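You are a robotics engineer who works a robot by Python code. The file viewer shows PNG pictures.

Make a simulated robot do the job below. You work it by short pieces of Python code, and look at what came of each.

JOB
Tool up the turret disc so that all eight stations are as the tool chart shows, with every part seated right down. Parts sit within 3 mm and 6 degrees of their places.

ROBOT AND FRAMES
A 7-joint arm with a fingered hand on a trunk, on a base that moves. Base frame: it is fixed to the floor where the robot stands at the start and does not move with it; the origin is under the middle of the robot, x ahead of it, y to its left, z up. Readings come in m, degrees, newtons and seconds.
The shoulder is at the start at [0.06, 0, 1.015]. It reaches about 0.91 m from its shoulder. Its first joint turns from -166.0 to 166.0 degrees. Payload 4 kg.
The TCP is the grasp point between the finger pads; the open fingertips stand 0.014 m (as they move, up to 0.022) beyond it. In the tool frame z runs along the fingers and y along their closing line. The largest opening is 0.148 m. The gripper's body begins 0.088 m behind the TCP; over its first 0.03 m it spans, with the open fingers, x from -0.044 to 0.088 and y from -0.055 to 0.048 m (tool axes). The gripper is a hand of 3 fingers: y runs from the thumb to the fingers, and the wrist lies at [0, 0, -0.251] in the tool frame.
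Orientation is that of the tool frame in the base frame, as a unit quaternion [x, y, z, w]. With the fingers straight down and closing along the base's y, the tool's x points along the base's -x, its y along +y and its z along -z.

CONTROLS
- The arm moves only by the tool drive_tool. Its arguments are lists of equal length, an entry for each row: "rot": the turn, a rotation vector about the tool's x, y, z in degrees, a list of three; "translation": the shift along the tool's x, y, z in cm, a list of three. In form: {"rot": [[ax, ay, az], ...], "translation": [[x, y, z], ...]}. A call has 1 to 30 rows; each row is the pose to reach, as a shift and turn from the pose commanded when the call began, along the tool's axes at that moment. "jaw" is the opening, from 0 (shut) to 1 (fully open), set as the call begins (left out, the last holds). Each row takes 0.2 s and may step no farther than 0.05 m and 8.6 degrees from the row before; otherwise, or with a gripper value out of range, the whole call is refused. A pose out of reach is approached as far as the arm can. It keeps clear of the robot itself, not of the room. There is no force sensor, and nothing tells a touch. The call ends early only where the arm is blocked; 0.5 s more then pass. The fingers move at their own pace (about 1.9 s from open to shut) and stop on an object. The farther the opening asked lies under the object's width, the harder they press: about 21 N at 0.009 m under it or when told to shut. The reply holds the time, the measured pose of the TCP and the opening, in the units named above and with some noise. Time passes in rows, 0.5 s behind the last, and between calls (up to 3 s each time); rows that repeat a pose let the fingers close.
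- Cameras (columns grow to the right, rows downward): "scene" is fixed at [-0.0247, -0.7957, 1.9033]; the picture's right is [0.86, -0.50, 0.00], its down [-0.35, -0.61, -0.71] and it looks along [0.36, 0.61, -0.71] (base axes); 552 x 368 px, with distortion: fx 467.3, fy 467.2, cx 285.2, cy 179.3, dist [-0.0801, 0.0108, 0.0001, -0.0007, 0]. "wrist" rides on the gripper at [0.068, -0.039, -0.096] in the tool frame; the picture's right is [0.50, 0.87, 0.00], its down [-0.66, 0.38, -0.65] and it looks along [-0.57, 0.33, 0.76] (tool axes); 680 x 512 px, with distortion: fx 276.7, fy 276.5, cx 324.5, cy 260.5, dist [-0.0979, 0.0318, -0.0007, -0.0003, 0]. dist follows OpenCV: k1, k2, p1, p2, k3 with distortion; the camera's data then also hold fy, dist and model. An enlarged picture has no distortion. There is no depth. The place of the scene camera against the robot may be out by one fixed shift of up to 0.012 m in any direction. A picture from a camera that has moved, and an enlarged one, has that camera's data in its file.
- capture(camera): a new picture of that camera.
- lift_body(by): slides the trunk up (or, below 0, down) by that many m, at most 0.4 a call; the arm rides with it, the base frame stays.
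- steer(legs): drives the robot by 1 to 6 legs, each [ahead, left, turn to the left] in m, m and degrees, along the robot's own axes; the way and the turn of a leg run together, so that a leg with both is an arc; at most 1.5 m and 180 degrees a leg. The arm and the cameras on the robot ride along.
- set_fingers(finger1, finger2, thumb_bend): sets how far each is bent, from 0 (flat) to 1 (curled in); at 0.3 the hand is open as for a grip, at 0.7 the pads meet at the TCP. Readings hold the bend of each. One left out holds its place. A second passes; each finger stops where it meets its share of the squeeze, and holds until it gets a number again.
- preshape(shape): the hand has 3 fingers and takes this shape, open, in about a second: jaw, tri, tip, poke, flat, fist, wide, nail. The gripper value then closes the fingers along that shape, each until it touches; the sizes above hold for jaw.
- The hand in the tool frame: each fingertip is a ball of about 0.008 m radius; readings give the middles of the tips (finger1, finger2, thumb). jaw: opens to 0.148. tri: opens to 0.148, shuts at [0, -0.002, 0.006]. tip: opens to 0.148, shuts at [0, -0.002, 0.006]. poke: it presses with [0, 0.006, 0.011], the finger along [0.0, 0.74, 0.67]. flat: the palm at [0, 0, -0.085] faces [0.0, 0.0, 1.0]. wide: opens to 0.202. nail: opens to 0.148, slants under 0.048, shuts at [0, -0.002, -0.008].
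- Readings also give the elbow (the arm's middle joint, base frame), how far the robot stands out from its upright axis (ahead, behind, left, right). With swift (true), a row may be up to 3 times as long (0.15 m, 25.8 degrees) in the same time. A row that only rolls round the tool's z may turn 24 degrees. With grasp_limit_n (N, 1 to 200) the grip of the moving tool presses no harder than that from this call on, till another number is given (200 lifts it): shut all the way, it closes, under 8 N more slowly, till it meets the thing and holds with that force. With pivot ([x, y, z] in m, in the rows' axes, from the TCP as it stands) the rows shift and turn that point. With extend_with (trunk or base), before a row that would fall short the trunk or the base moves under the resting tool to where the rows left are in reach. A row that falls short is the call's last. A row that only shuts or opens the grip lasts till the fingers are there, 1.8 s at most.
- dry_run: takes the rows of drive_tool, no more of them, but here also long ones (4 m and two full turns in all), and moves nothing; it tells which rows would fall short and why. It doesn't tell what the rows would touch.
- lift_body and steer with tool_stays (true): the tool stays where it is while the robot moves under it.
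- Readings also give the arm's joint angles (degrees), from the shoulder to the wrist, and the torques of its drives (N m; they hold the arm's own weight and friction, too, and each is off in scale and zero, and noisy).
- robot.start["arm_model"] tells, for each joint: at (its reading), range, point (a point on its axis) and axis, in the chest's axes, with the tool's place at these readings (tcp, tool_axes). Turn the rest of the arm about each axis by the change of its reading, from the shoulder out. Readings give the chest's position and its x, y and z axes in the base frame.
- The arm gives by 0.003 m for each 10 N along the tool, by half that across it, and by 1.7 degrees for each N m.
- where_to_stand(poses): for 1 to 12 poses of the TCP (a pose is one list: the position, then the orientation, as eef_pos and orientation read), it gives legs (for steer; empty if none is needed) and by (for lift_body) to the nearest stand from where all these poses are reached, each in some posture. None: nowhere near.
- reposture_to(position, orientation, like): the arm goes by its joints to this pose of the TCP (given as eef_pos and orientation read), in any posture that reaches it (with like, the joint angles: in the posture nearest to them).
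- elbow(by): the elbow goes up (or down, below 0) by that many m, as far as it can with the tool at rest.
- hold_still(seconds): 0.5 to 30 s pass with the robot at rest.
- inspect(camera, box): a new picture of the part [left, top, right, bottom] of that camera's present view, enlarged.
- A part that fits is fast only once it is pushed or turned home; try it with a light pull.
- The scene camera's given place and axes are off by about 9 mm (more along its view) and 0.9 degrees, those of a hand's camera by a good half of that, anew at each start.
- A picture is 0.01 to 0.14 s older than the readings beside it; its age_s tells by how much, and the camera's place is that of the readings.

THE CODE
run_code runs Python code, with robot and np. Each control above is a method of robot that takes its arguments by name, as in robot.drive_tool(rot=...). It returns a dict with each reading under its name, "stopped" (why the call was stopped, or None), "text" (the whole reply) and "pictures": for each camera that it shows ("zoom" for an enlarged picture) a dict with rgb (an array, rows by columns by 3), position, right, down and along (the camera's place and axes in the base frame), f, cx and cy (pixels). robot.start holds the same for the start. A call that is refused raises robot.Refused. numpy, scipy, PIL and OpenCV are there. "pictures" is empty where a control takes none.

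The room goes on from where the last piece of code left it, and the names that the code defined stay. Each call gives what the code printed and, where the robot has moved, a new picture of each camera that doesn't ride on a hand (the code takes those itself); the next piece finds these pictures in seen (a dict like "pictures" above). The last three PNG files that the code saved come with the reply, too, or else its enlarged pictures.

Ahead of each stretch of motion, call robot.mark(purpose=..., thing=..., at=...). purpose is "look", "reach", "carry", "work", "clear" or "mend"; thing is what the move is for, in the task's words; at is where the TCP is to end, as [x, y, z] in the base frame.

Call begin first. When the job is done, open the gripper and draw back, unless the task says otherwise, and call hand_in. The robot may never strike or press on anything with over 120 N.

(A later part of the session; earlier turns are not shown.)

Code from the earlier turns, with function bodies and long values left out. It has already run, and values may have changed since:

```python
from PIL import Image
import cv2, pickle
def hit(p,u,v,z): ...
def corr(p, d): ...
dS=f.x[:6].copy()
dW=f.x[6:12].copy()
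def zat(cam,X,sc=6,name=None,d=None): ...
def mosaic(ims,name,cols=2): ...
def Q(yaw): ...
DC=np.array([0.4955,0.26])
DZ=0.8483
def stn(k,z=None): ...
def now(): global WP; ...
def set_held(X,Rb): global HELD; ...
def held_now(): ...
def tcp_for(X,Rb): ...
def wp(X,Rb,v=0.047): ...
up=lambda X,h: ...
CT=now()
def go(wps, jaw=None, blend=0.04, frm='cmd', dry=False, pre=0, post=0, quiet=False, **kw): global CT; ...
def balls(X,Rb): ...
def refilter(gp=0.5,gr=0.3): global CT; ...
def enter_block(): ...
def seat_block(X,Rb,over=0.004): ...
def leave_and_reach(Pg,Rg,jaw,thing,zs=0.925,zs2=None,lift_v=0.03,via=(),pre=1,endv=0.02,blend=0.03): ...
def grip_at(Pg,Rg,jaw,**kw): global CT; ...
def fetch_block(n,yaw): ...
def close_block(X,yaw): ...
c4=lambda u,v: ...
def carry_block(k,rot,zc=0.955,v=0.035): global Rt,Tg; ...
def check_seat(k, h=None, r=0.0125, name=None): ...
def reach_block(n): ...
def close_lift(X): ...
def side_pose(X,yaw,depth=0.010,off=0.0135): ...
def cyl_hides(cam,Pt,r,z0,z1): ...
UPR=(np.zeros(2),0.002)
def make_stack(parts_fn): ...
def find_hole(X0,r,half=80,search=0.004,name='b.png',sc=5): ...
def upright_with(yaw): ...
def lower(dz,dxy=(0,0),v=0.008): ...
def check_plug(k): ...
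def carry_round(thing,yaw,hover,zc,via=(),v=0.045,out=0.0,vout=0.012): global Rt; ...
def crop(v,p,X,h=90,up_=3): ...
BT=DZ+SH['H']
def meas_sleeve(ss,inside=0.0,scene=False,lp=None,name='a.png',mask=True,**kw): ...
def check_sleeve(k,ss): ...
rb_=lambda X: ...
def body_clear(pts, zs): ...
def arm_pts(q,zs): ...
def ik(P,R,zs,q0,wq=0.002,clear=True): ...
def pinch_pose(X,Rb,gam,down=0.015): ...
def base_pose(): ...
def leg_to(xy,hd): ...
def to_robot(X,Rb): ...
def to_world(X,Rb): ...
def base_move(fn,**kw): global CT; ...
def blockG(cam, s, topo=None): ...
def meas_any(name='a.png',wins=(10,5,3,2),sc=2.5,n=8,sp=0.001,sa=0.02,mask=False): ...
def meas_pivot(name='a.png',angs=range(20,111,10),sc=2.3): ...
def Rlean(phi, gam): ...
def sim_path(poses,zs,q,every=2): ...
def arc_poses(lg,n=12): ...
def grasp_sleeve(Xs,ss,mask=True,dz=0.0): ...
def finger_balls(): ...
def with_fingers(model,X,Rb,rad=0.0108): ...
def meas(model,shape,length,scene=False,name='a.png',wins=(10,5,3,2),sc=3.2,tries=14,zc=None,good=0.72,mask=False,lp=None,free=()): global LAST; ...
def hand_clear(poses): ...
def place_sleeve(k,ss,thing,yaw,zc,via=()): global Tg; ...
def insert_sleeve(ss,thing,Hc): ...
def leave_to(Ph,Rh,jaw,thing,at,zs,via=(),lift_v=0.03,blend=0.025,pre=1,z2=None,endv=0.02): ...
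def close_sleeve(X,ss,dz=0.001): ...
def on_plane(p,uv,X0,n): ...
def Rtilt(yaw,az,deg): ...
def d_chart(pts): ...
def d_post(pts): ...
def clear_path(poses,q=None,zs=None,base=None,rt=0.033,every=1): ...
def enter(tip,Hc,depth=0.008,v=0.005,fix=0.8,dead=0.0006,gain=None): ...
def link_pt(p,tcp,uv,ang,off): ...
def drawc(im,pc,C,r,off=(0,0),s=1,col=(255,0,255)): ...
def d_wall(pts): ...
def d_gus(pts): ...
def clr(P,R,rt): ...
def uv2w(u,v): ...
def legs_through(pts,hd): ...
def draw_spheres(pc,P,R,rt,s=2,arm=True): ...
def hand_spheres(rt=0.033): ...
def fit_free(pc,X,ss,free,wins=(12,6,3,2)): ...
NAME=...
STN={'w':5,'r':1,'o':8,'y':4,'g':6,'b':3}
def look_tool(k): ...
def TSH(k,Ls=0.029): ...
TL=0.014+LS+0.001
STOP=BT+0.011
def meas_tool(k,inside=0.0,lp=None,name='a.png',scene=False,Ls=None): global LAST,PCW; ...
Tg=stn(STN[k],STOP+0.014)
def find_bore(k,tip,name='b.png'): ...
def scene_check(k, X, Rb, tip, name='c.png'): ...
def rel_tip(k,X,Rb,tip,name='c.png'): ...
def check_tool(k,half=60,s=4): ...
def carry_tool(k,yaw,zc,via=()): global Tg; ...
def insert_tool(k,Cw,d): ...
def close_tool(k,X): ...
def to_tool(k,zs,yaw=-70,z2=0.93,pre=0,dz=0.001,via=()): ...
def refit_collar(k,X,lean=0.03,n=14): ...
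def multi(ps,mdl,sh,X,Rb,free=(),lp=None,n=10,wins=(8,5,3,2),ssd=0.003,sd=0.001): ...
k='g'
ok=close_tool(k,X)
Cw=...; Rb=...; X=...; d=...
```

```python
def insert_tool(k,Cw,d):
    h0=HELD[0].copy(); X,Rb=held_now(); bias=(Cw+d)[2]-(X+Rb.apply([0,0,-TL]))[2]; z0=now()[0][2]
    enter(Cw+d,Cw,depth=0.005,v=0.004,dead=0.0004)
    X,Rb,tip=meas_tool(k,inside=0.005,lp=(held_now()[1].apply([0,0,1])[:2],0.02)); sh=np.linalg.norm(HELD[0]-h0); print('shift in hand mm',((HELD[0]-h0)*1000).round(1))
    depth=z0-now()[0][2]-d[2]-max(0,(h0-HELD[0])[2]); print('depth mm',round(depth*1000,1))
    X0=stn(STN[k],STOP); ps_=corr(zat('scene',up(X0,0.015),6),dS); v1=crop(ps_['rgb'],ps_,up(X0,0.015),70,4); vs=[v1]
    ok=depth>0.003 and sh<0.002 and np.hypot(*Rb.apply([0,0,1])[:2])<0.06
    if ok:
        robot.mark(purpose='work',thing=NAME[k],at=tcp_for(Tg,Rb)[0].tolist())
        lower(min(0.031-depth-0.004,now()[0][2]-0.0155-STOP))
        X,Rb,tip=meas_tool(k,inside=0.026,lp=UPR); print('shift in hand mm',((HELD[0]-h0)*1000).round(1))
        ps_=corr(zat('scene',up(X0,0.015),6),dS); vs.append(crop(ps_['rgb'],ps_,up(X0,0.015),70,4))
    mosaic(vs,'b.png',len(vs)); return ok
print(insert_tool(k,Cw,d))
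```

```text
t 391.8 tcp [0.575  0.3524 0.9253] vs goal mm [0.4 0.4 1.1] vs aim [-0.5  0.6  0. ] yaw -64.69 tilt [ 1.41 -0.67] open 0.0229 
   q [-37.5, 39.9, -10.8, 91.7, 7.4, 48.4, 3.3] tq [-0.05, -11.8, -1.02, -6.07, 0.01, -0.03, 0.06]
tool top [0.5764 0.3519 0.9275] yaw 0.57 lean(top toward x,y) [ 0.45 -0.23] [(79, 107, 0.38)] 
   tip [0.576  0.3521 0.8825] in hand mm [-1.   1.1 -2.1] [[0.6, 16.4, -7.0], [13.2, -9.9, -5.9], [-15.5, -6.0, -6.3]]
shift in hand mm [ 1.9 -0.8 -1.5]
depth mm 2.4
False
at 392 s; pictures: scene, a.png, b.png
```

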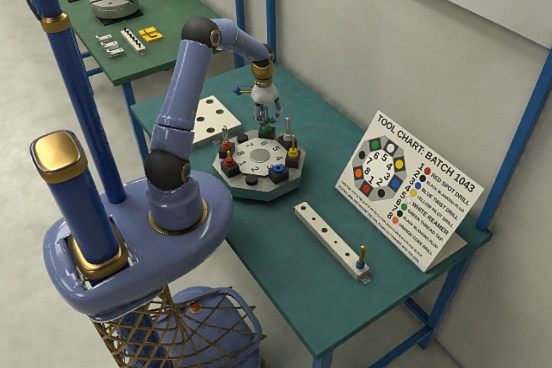

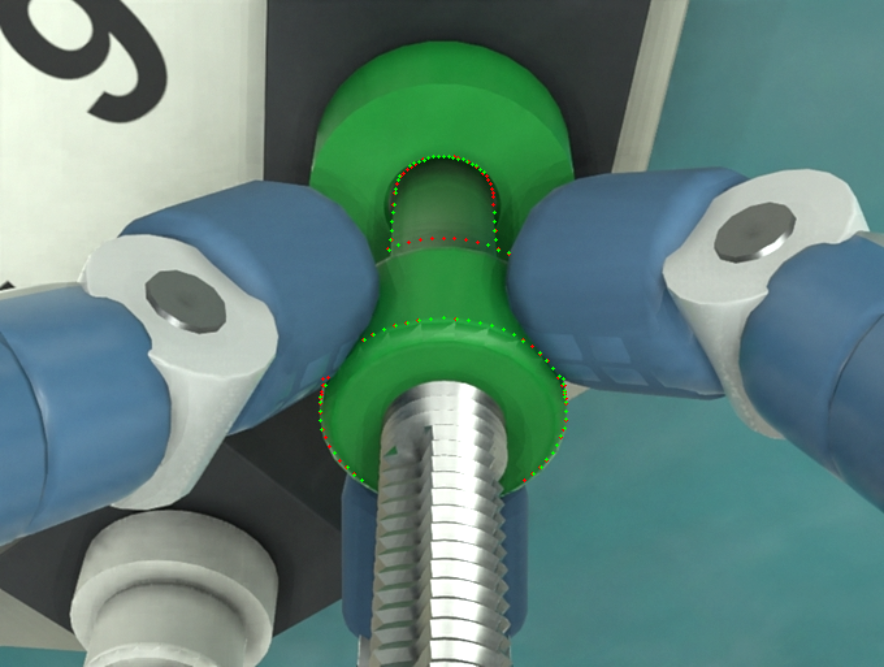

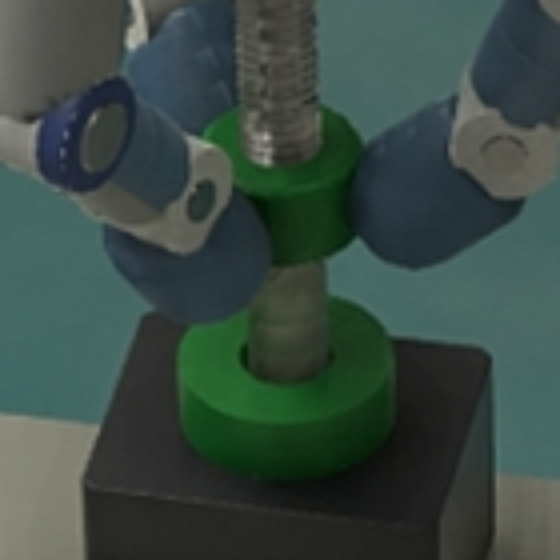

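```python
robot.mark(purpose='work',thing=NAME[k],at=tcp_for(Tg,Rb)[0].tolist()); h0=HELD[0].copy()
lower(now()[0][2]-0.0155-STOP,dxy=(-0.0002,0.0))
X,Rb,tip=meas_tool(k,inside=0.026,lp=UPR); print('shift in hand mm',((HELD[0]-h0)*1000).round(1))
X0=stn(6,STOP); ps_=corr(zat('scene',up(X0,0.015),6),dS); Image.fromarray(crop(ps_['rgb'],ps_,up(X0,0.015),70,4)).save('b.png')
```

```text
t 392.9 tcp [0.5761 0.3521 0.9068] vs goal mm [0.8 0.4 1.6] vs aim [0.8 0.4 1.6] yaw -64.81 tilt [ 1.35 -0.66] open 0.0229 
   q [-37.1, 41.9, -10.4, 91.9, 7.7, 46.2, 3.1] tq [-0.01, -12.53, -1.16, -5.83, -0.09, -0.35, 0.02]
tool top [0.5772 0.3518 0.9093] yaw 0.44 lean(top toward x,y) [0.   0.02] [(53, 68, 0.31)] 
   tip [0.5772 0.3518 0.8643] in hand mm [-0.8  0.9 -2.5] [[0.8, 16.3, -7.3], [12.3, -10.4, -6.2], [-15.6, -5.9, -8.4]]
shift in hand mm [ 0.2 -0.2 -0.4]
at 393 s; pictures: scene, a.png, b.png
```

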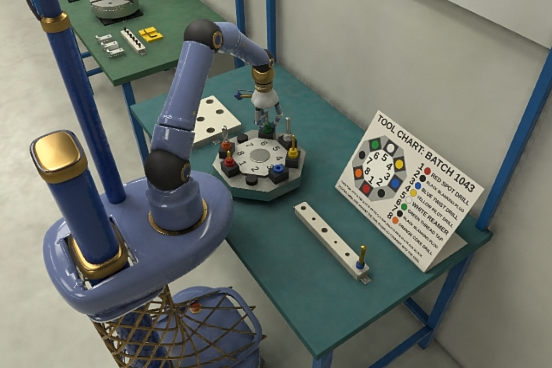

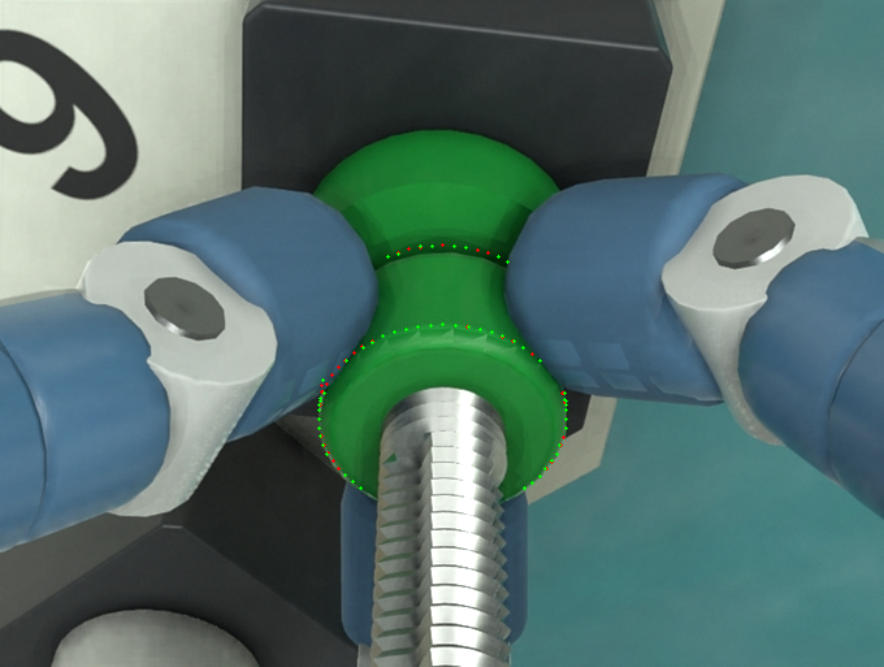

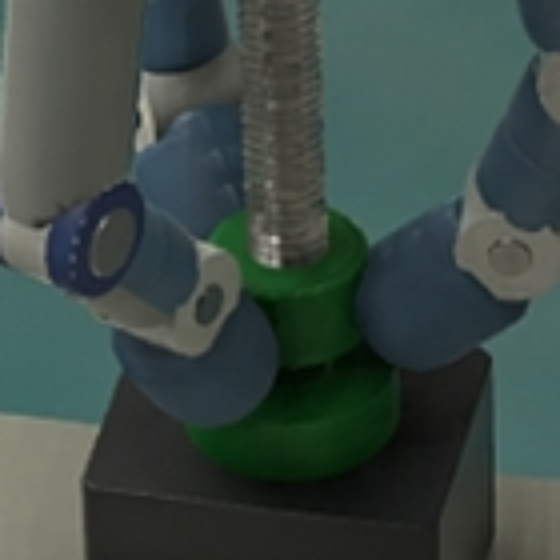

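```python
k='b'; X=to_tool(k,1.025,yaw=-70,z2=0.955,pre=2,dz=0.003,via=[([0.562,0.10,1.022],Q(-67),0.047)])
Image.fromarray(check_tool('g')).save('b.png')
pf=corr(robot.capture(camera='wrist')['pictures']['wrist'],dW); Image.fromarray(pf['rgb']).save('c.png')
```

```text
t 399.6 tcp [ 0.543  -0.2524  0.8294] vs goal mm [-1.4 -0.2  0.4] vs aim [-1.4 -0.2  0.4] yaw -70.14 tilt [-0.06  0.22] open 0.0461 
   q [31.0, 51.8, -17.6, 91.4, 21.6, 40.5, -74.6] tq [-0.46, -12.96, -2.07, -4.48, 0.02, 0.01, 0.06]
wrist top [ 0.5451 -0.2528  0.8264] yaw 0.00 lean(top toward x,y) [ 0.01 -0.01] [(79, 105, 0.32)]
   lower tip [ 0.545  -0.2528  0.8127] in hand mm [-1.1  1.7  3. ]
[[3.6, 29.8, -3.4], [21.2, -18.9, -3.1], [-30.8, -10.4, -2.6]]
green thread tap collar top over sleeve top mm 10.2 (collar 14) sleeve vs nominal 1.1 [(41, 107, 0.29)] [(59, 101, 0.28)]
at 400 s; pictures: scene, a.png, b.png, c.png
```

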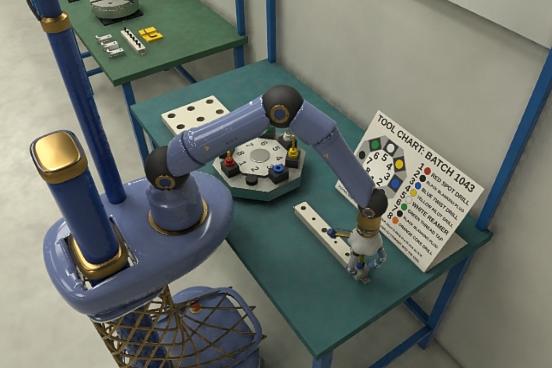

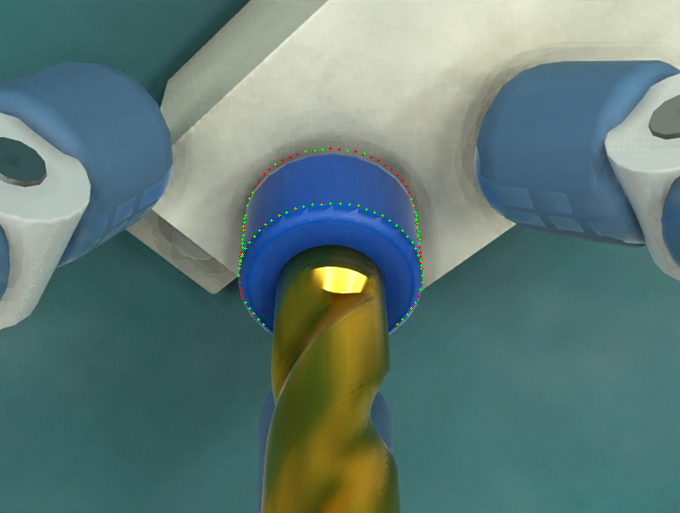

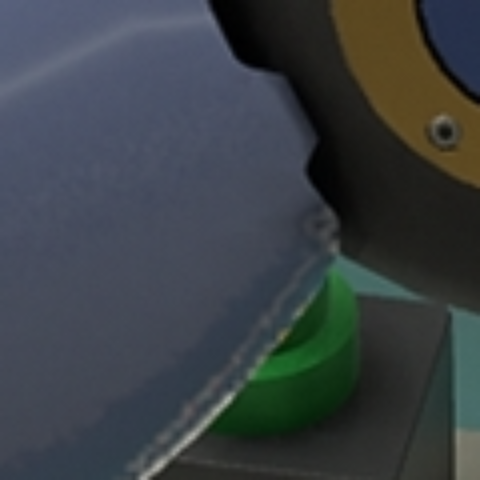

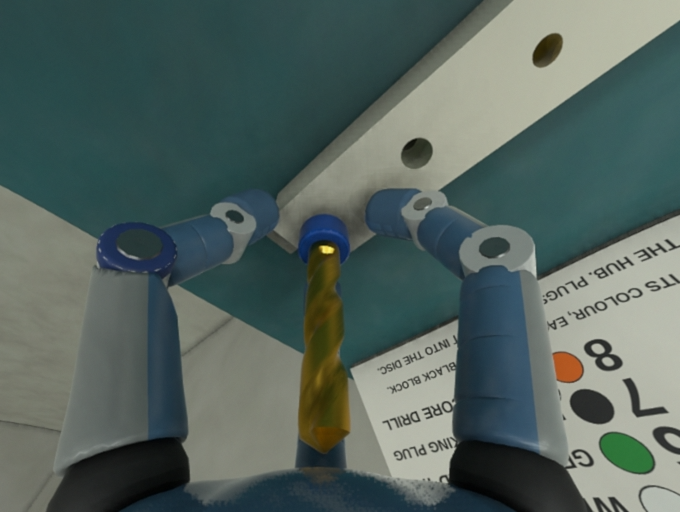

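```python
P,R=now(); grip_at(P+R.apply([-0.0002,0.0006,0.0013]),R,0.06)
o=refit_collar(k,X,lean=0.015); b=np.array(balls(o['X'],o['R']))
pf=corr(robot.capture(camera='wrist')['pictures']['wrist'],dW); Image.fromarray(pf['rgb']).save('a.png')
if b[:,2].max()<-2.5 and b[:,2].min()>-10:
    X,Rb,tip,Cw,d,res=carry_tool(k,-80,0.972)
    Image.fromarray(check_tool('g')).save('b.png')
```

```text
grip t 400.5 open 0.0198 bend [0.65, 0.64, 0.65] tips [[0.0159, 0.0087, 0.0055], [-0.0156, 0.0091, 0.0063], [-0.0001, -0.0169, 0.0061]] tcp [ 0.5435 -0.2521  0.8282] None
top [ 0.5457 -0.2531  0.8263] yaw -0.01 lean(top toward x,y) [-0.21 -0.28] [(48, 56, 0.43)] [[0.6, 18.9, -3.6], [11.7, -10.6, -4.4], [-18.0, -4.9, -4.0]]
t 404.5 tcp [0.5066 0.1499 0.9457] vs goal mm [ 1.  -0.2  0.1] vs aim [ 1.  -0.2  0.1] yaw -80.04 tilt [-0.37 -0.31] open 0.0226 
   q [-25.5, 20.1, -19.3, 123.3, 10.2, 38.5, -6.6] tq [0.32, -8.52, -0.78, -4.81, 0.05, -0.02, 0.02]
tool top [0.5099 0.1479 0.9437] yaw -9.97 lean(top toward x,y) [1.75 0.08] [(76, 89, 0.36)] 
   tip [0.5086 0.1479 0.8987] in hand mm [-2.5  3.   2. ] [[-1.1, 18.1, -3.1], [9.6, -9.6, -2.4], [-17.4, -4.0, -2.8]]
shift in hand mm [-0.9  1.3  0.1]
wrist only mm [ 1.2 -0.6  9.1] both [-0.2  1.1 13. ] miss [0. 0.] [(111, 115, 0.19)] [(83, 90, 0.12)] [(128, 129, 0.1)] sleeve [-0.1 -0.3 -0. ]
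green thread tap collar top over sleeve top mm 11.8 (collar 14) sleeve vs nominal -1.8 [(39, 107, 0.46)] [(36, 101, 0.31)]
at 405 s; pictures: scene, a.png, c.png, b.png
```

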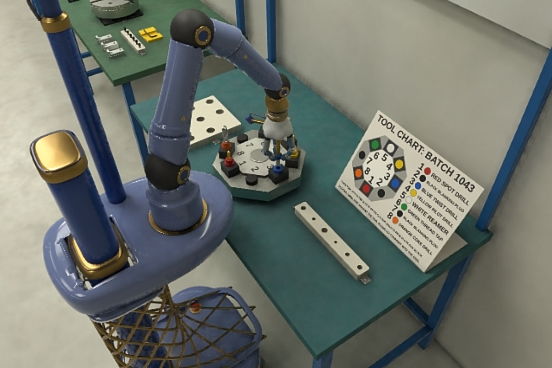

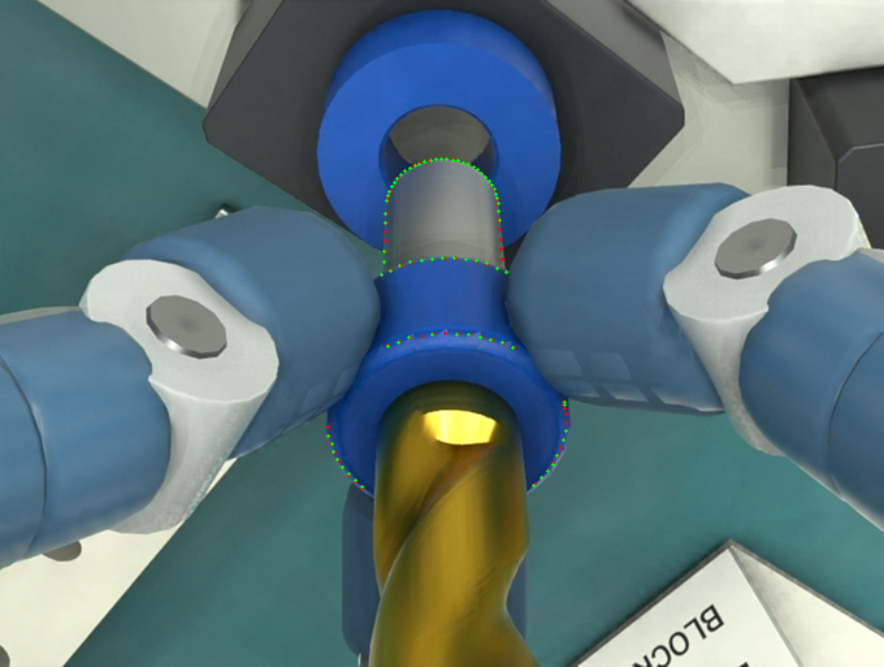

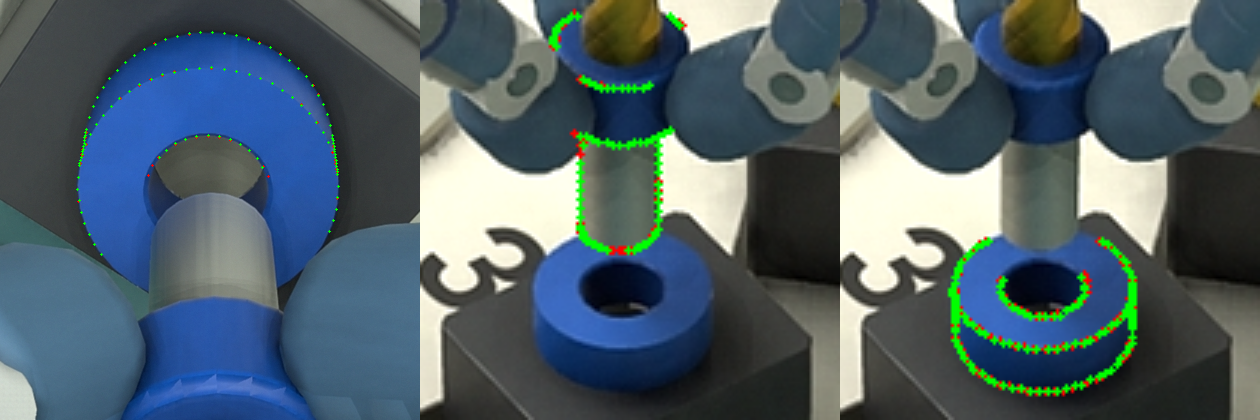

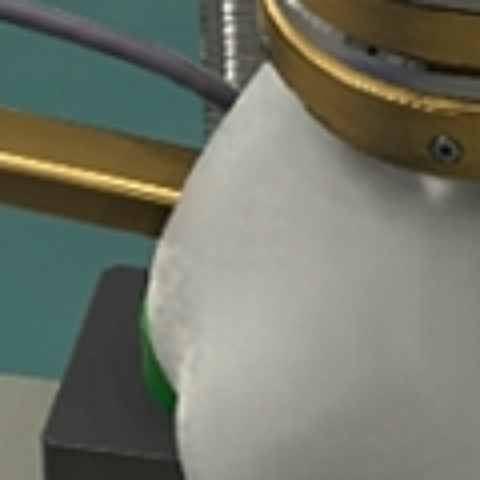

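```python
print(insert_tool(k,Cw,d))
```

```text
t 405.9 tcp [0.5062 0.151  0.9265] vs goal mm [ 0.5  1.8 -1.2] vs aim [ 1.   1.7 -1.2] yaw -79.98 tilt [1.22 0.11] open 0.0227 
   q [-24.6, 21.4, -18.2, 125.7, 11.8, 33.2, -8.0] tq [-0.98, -8.47, -0.66, -4.53, 0.05, 0.1, 0.07]
tool top [0.5094 0.1492 0.9249] yaw -9.89 lean(top toward x,y) [ 0.29 -0.36] [(74, 94, 0.53)] 
   tip [0.5092 0.1495 0.8799] in hand mm [-2.3  2.8  1.6] [[-0.8, 18.0, -3.5], [9.2, -10.4, -2.6], [-17.1, -4.2, -3.3]]
shift in hand mm [ 0.2 -0.2 -0.4]
depth mm 5.8
t 407.1 tcp [0.5054 0.1498 0.9061] vs goal mm [ 0.2  0.5 -0.4] vs aim [ 0.2  0.5 -0.4] yaw -79.93 tilt [1.23 0.16] open 0.0227 
   q [-23.2, 24.4, -16.6, 126.3, 13.6, 29.6, -9.6] tq [-1.08, -8.22, -0.09, -3.19, 0.09, 0.32, 0.07]
tool top [0.5086 0.1482 0.9049] yaw -9.84 lean(top toward x,y) [ 0.01 -0.03] [(42, 54, 0.52)] 
   tip [0.5086 0.1483 0.8599] in hand mm [-2.1  2.8  1.3] [[-0.8, 17.8, -3.7], [9.3, -10.6, -2.9], [-17.1, -4.4, -3.4]]
shift in hand mm [ 0.4 -0.1 -0.7]
True
at 407 s; pictures: scene, a.png, b.png
```

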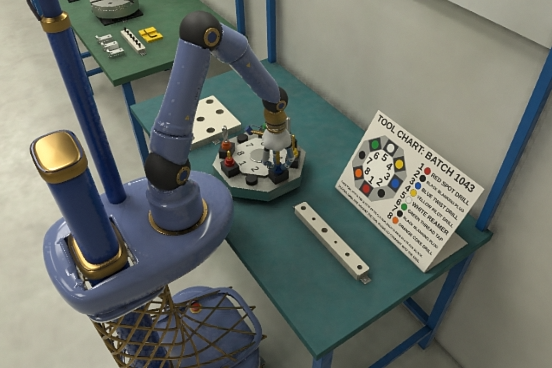

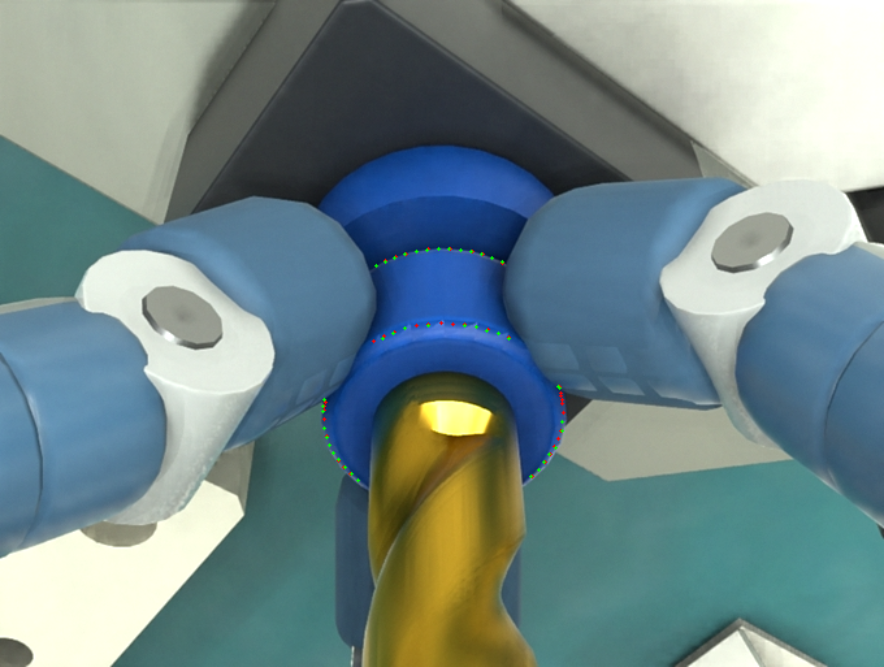

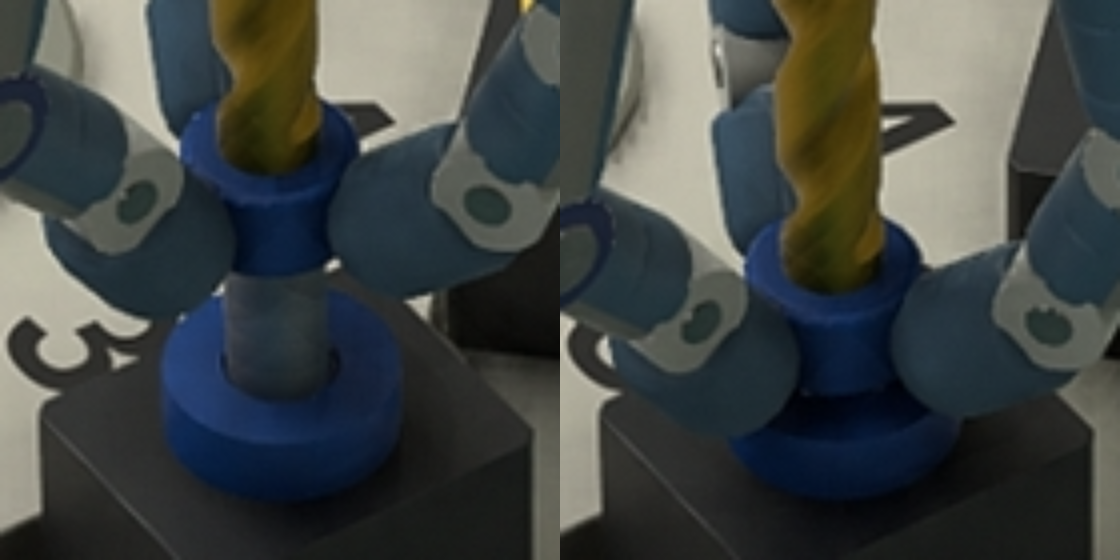

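```python
Pend=np.array([0.56,-0.04,1.09]); robot.mark(purpose='clear',thing=NAME[k],at=Pend.tolist())
P,R=CT
go([(up(P,0.05),R,0.03),([P[0],P[1],1.04],Q(-80),0.04)],jaw=0.31,pre=2,blend=0.02)
go([(Pend,Q(-80),0.047)],jaw=1.0); refilter()
vs=[check_tool(k_,55,3) for k_ in 'rbywgo']; mosaic(vs,'a.png',3)
for s_ in (2,7): check_plug(s_)
pF=corr(zat('scene',np.r_[DC[:2],0.89],4.5),dS); Image.fromarray(cv2.resize(pF['rgb'],None,fx=2,fy=2,interpolation=cv2.INTER_CUBIC)).save('b.png')
pC=zat('scene',np.array([0.775,-0.14,0.91]),2.2); Image.fromarray(cv2.resize(pC['rgb'],None,fx=2,fy=2,interpolation=cv2.INTER_CUBIC)).save('c.png')
```

```text
t 410.4 tcp [0.5053 0.1486 1.0412] vs goal mm [ 0.1 -0.7  1.2] vs aim [ 0.1 -0.7  1.2] yaw -80.02 tilt [0.3  0.01] open 0.0448 
   q [-27.4, 8.5, -20.6, 118.1, 3.7, 53.7, -1.0] tq [0.18, -6.33, -0.66, -5.99, 0.02, 0.1, 0.03]
t 412.4 tcp [ 0.5599 -0.0416  1.091 ] vs goal mm [-0.1 -1.6  1. ] vs aim [-0.1 -1.6  1. ] yaw -80.0 tilt [0.32 0.09] open 0.1469 
   q [-5.1, 15.7, -29.1, 100.4, 8.5, 65.9, -32.3] tq [-0.49, -8.03, -1.43, -6.13, -0.06, 0.05, 0.08]
red spot drill collar top over sleeve top mm 13.4 (collar 14) sleeve vs nominal -0.2 [(101, 111, 0.21)] [(98, 101, 0.13)]
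blue twist drill collar top over sleeve top mm 13.8 (collar 14) sleeve vs nominal 1.0 [(93, 105, 0.27)] [(101, 101, 0.17)]
yellow pilot drill collar top over sleeve top mm 13.5 (collar 14) sleeve vs nominal 0.6 [(106, 113, 0.21)] [(98, 101, 0.02)]
white reamer collar top over sleeve top mm 13.7 (collar 14) sleeve vs nominal 0.5 [(94, 101, 0.19)] [(101, 101, 0.06)]
green thread tap collar top over sleeve top mm 14.0 (collar 14) sleeve vs nominal 1.1 [(104, 107, 0.26)] [(101, 101, 0.19)]
orange core drill collar top over sleeve top mm 13.3 (collar 14) sleeve vs nominal 0.5 [(95, 99, 0.3)] [(99, 101, 0.19)]
plug 2 top above nominal mm 0.8 [(110, 122, 0.22)]
plug 7 top above nominal mm 1.4 [(100, 122, 0.22)]
at 412 s; pictures: scene, a.png, b.png, c.png
```

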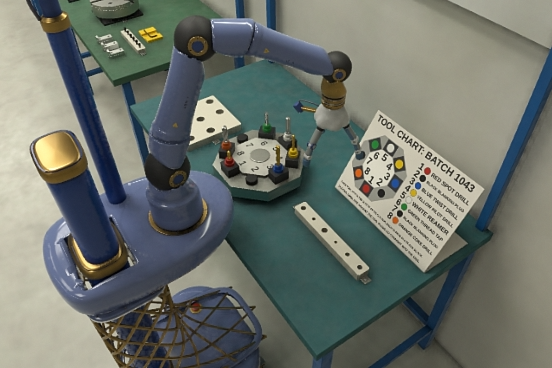

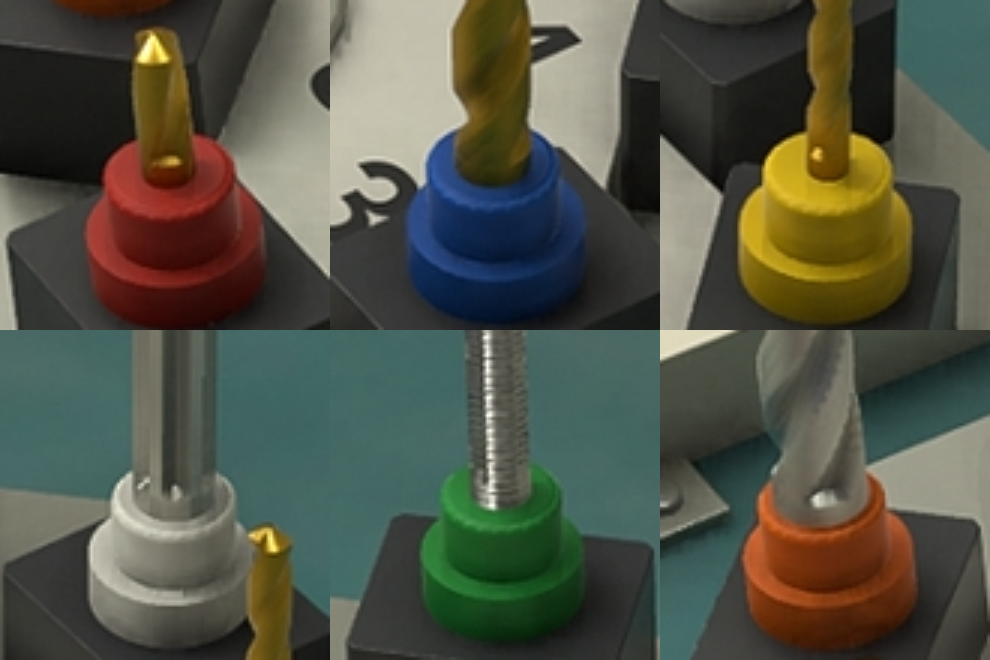

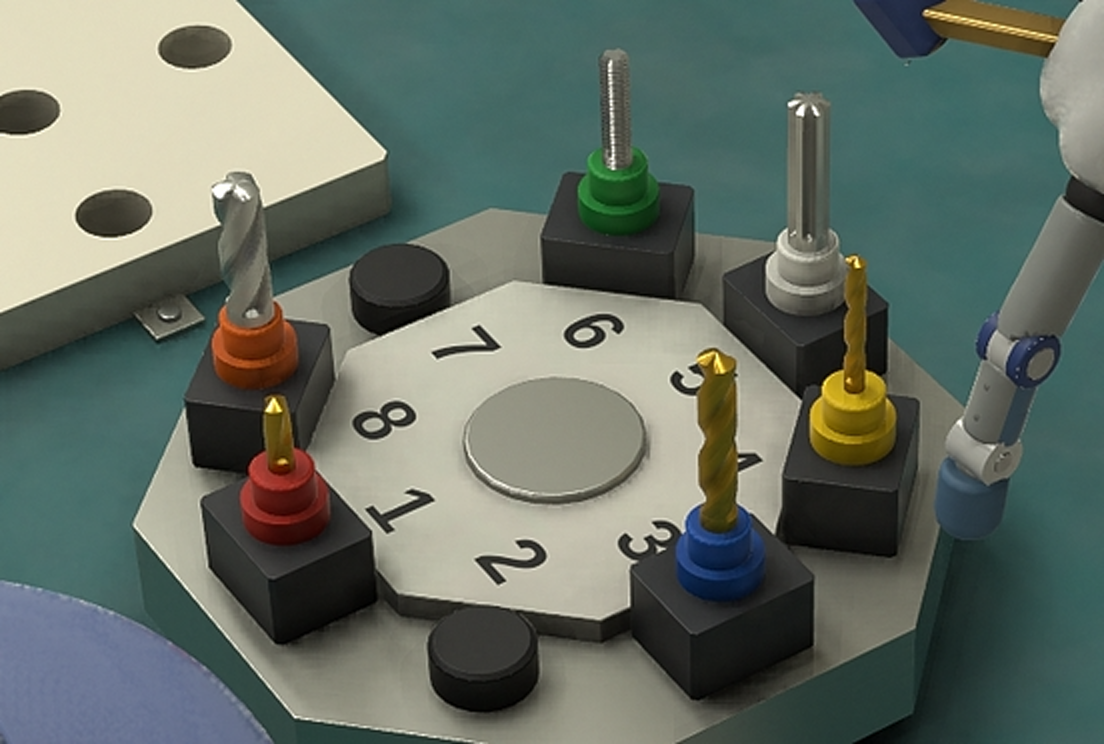

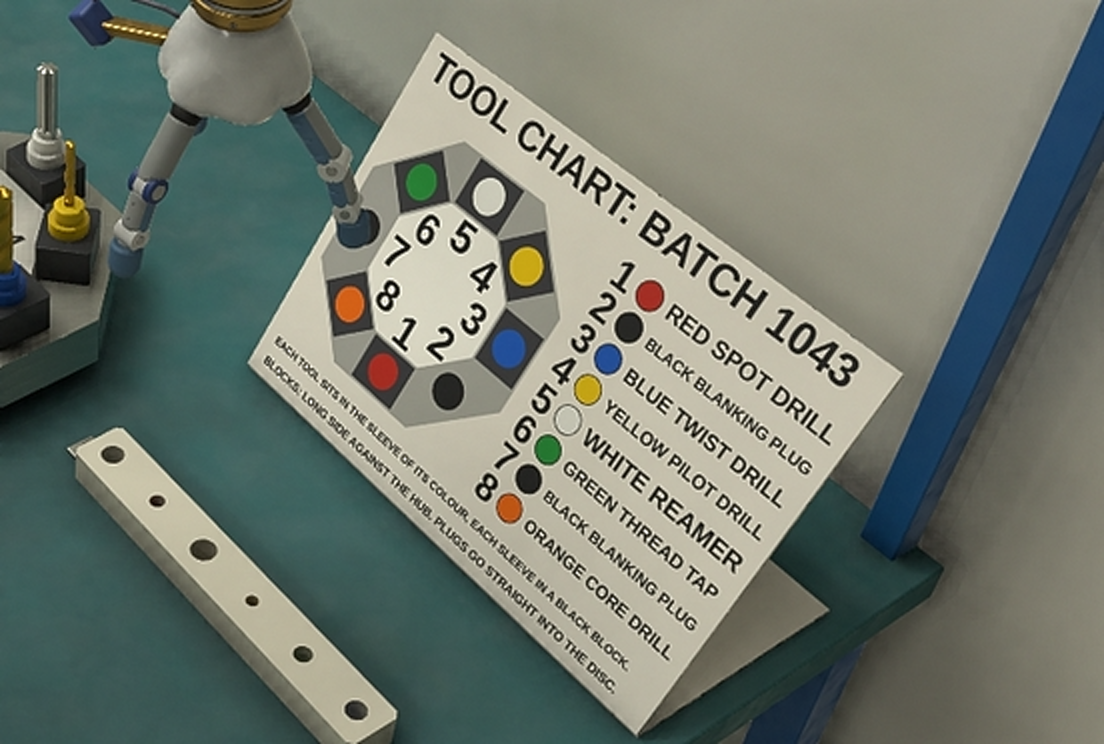

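```python
vs=[]
for s_ in (1,3,4,5,6,8):
    try:
        v=check_seat(s_)
        if isinstance(v,np.ndarray) and v.ndim==3: vs.append(cv2.resize(v,(400,400)))
    except Exception as e: print(s_,'ERR',e)
if vs: mosaic(vs,'a.png',3)
pN=robot.capture(camera='scene')['pictures']['scene']
g=lambda p:cv2.cvtColor(p['rgb'],cv2.COLOR_RGB2GRAY).astype(np.float32)
for nm,(x0,y0,x1,y1) in {'chart':(395,150,470,250),'tray':(200,95,240,130),'other table':(120,15,180,70)}.items():
    print(nm,'shift px vs start',np.round(cv2.phaseCorrelate(g(robot.start['pictures']['scene'])[y0:y1,x0:x1],g(pN)[y0:y1,x0:x1])[0],2))
Image.fromarray(np.hstack([robot.start['pictures']['scene']['rgb'],pN['rgb']])).save('b.png')
```

```text
station 1 top above nominal by 2.6 mm, sideways 4.2 mm r 12.1 inl 0.41
station 3 top above nominal by -1.6 mm, sideways -2.1 mm r 12.8 inl 0.4
station 4 top above nominal by 2.9 mm, sideways -4.2 mm r 12.3 inl 0.28
station 5 top above nominal by -0.7 mm, sideways -1.8 mm r 12.8 inl 0.3
station 6 top above nominal by -1.3 mm, sideways -1.5 mm r 12.2 inl 0.41
station 8 top above nominal by 5.5 mm, sideways 2.8 mm r 12.8 inl 0.28
chart shift px vs start [ 0.51 -0.02]
tray shift px vs start [-2.11 -1.77]
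other table shift px vs start [-0.01 -0.1 ]
at 412 s; pictures: b.png
```

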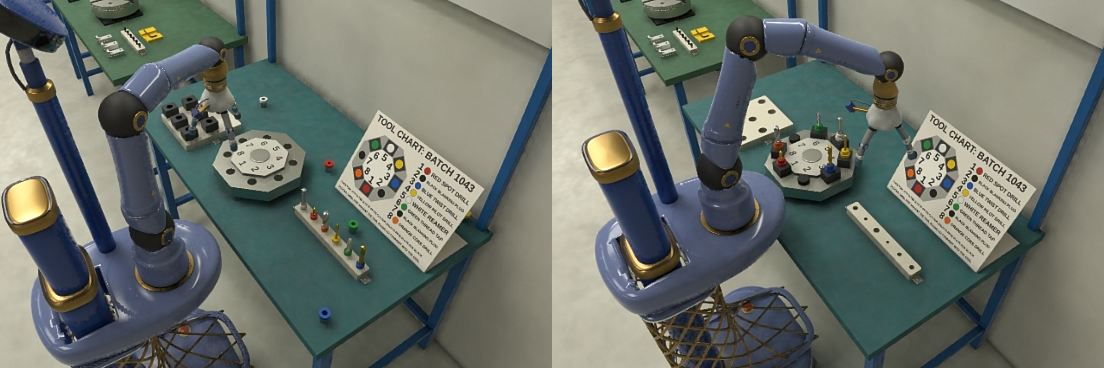

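```python
edges={1:[(203,500),(275,582),(375,538)],3:[(632,565),(695,632),(814,582)],4:[(783,470),(900,487),(920,398)],5:[(724,275),(803,345),(888,305)],6:[(541,237),(675,255),(695,188)],8:[(186,397),(305,410),(332,323)]}
for s_,pp in edges.items():
    W=np.array([hit(pF,(u+.5)/2-.5,(v+.5)/2-.5,BT) for u,v in pp]); rad=np.degrees(np.arctan2(*(stn(s_,BT)[:2]-np.array(DC[:2]))[::-1])); out=[]
    for a,b in ((W[0],W[1]),(W[1],W[2])):
        e=b-a; ang=(np.degrees(np.arctan2(e[1],e[0]))-rad)%180; kind='along hub' if 45<ang<135 else 'radial'
        out.append((kind,round(np.linalg.norm(e)*1000),round((ang+45)%90-45,1)))
    print(s_,out,'centre off mm',(((W[0]+W[2])/2-stn(s_,BT))[:2]*1000).round(1))
x0,y0,x1,y1=392,150,456,246
print('chart shift px',np.round(cv2.phaseCorrelate(g(robot.start['pictures']['scene'])[y0:y1,x0:x1],g(pN)[y0:y1,x0:x1])[0],2))
ims=[]
for s_ in (2,7): p=corr(zat('scene',stn(s_,DZ+0.005),6),dS); ims.append(crop(p['rgb'],p,stn(s_,DZ+0.005),55,4))
mosaic(ims,'a.png',2)
```

```text
1 [('along hub', 53, np.float64(0.4)), ('radial', 42, np.float64(-0.1))] centre off mm [-0.1 -2. ]
3 [('radial', 42, np.float64(-0.4)), ('along hub', 50, np.float64(-2.9))] centre off mm [ 0.3 -0.6]
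4 [('radial', 44, np.float64(-1.4)), ('along hub', 51, np.float64(1.0))] centre off mm [1.2 2. ]
5 [('along hub', 52, np.float64(1.9)), ('radial', 41, np.float64(1.7))] centre off mm [ 0.9 -0.1]
6 [('along hub', 54, np.float64(-1.1)), ('radial', 43, np.float64(1.1))] centre off mm [0.3 0. ]
8 [('radial', 46, np.float64(1.6)), ('along hub', 51, np.float64(3.7))] centre off mm [1.  1.3]
chart shift px [-0.01 -0.01]
at 412 s; pictures: a.png
```

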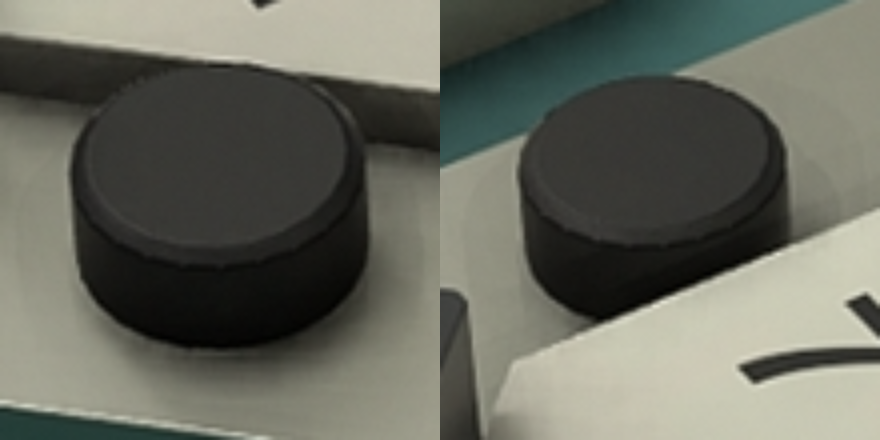

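Request:
hand_in()

```text
Handed in.
```

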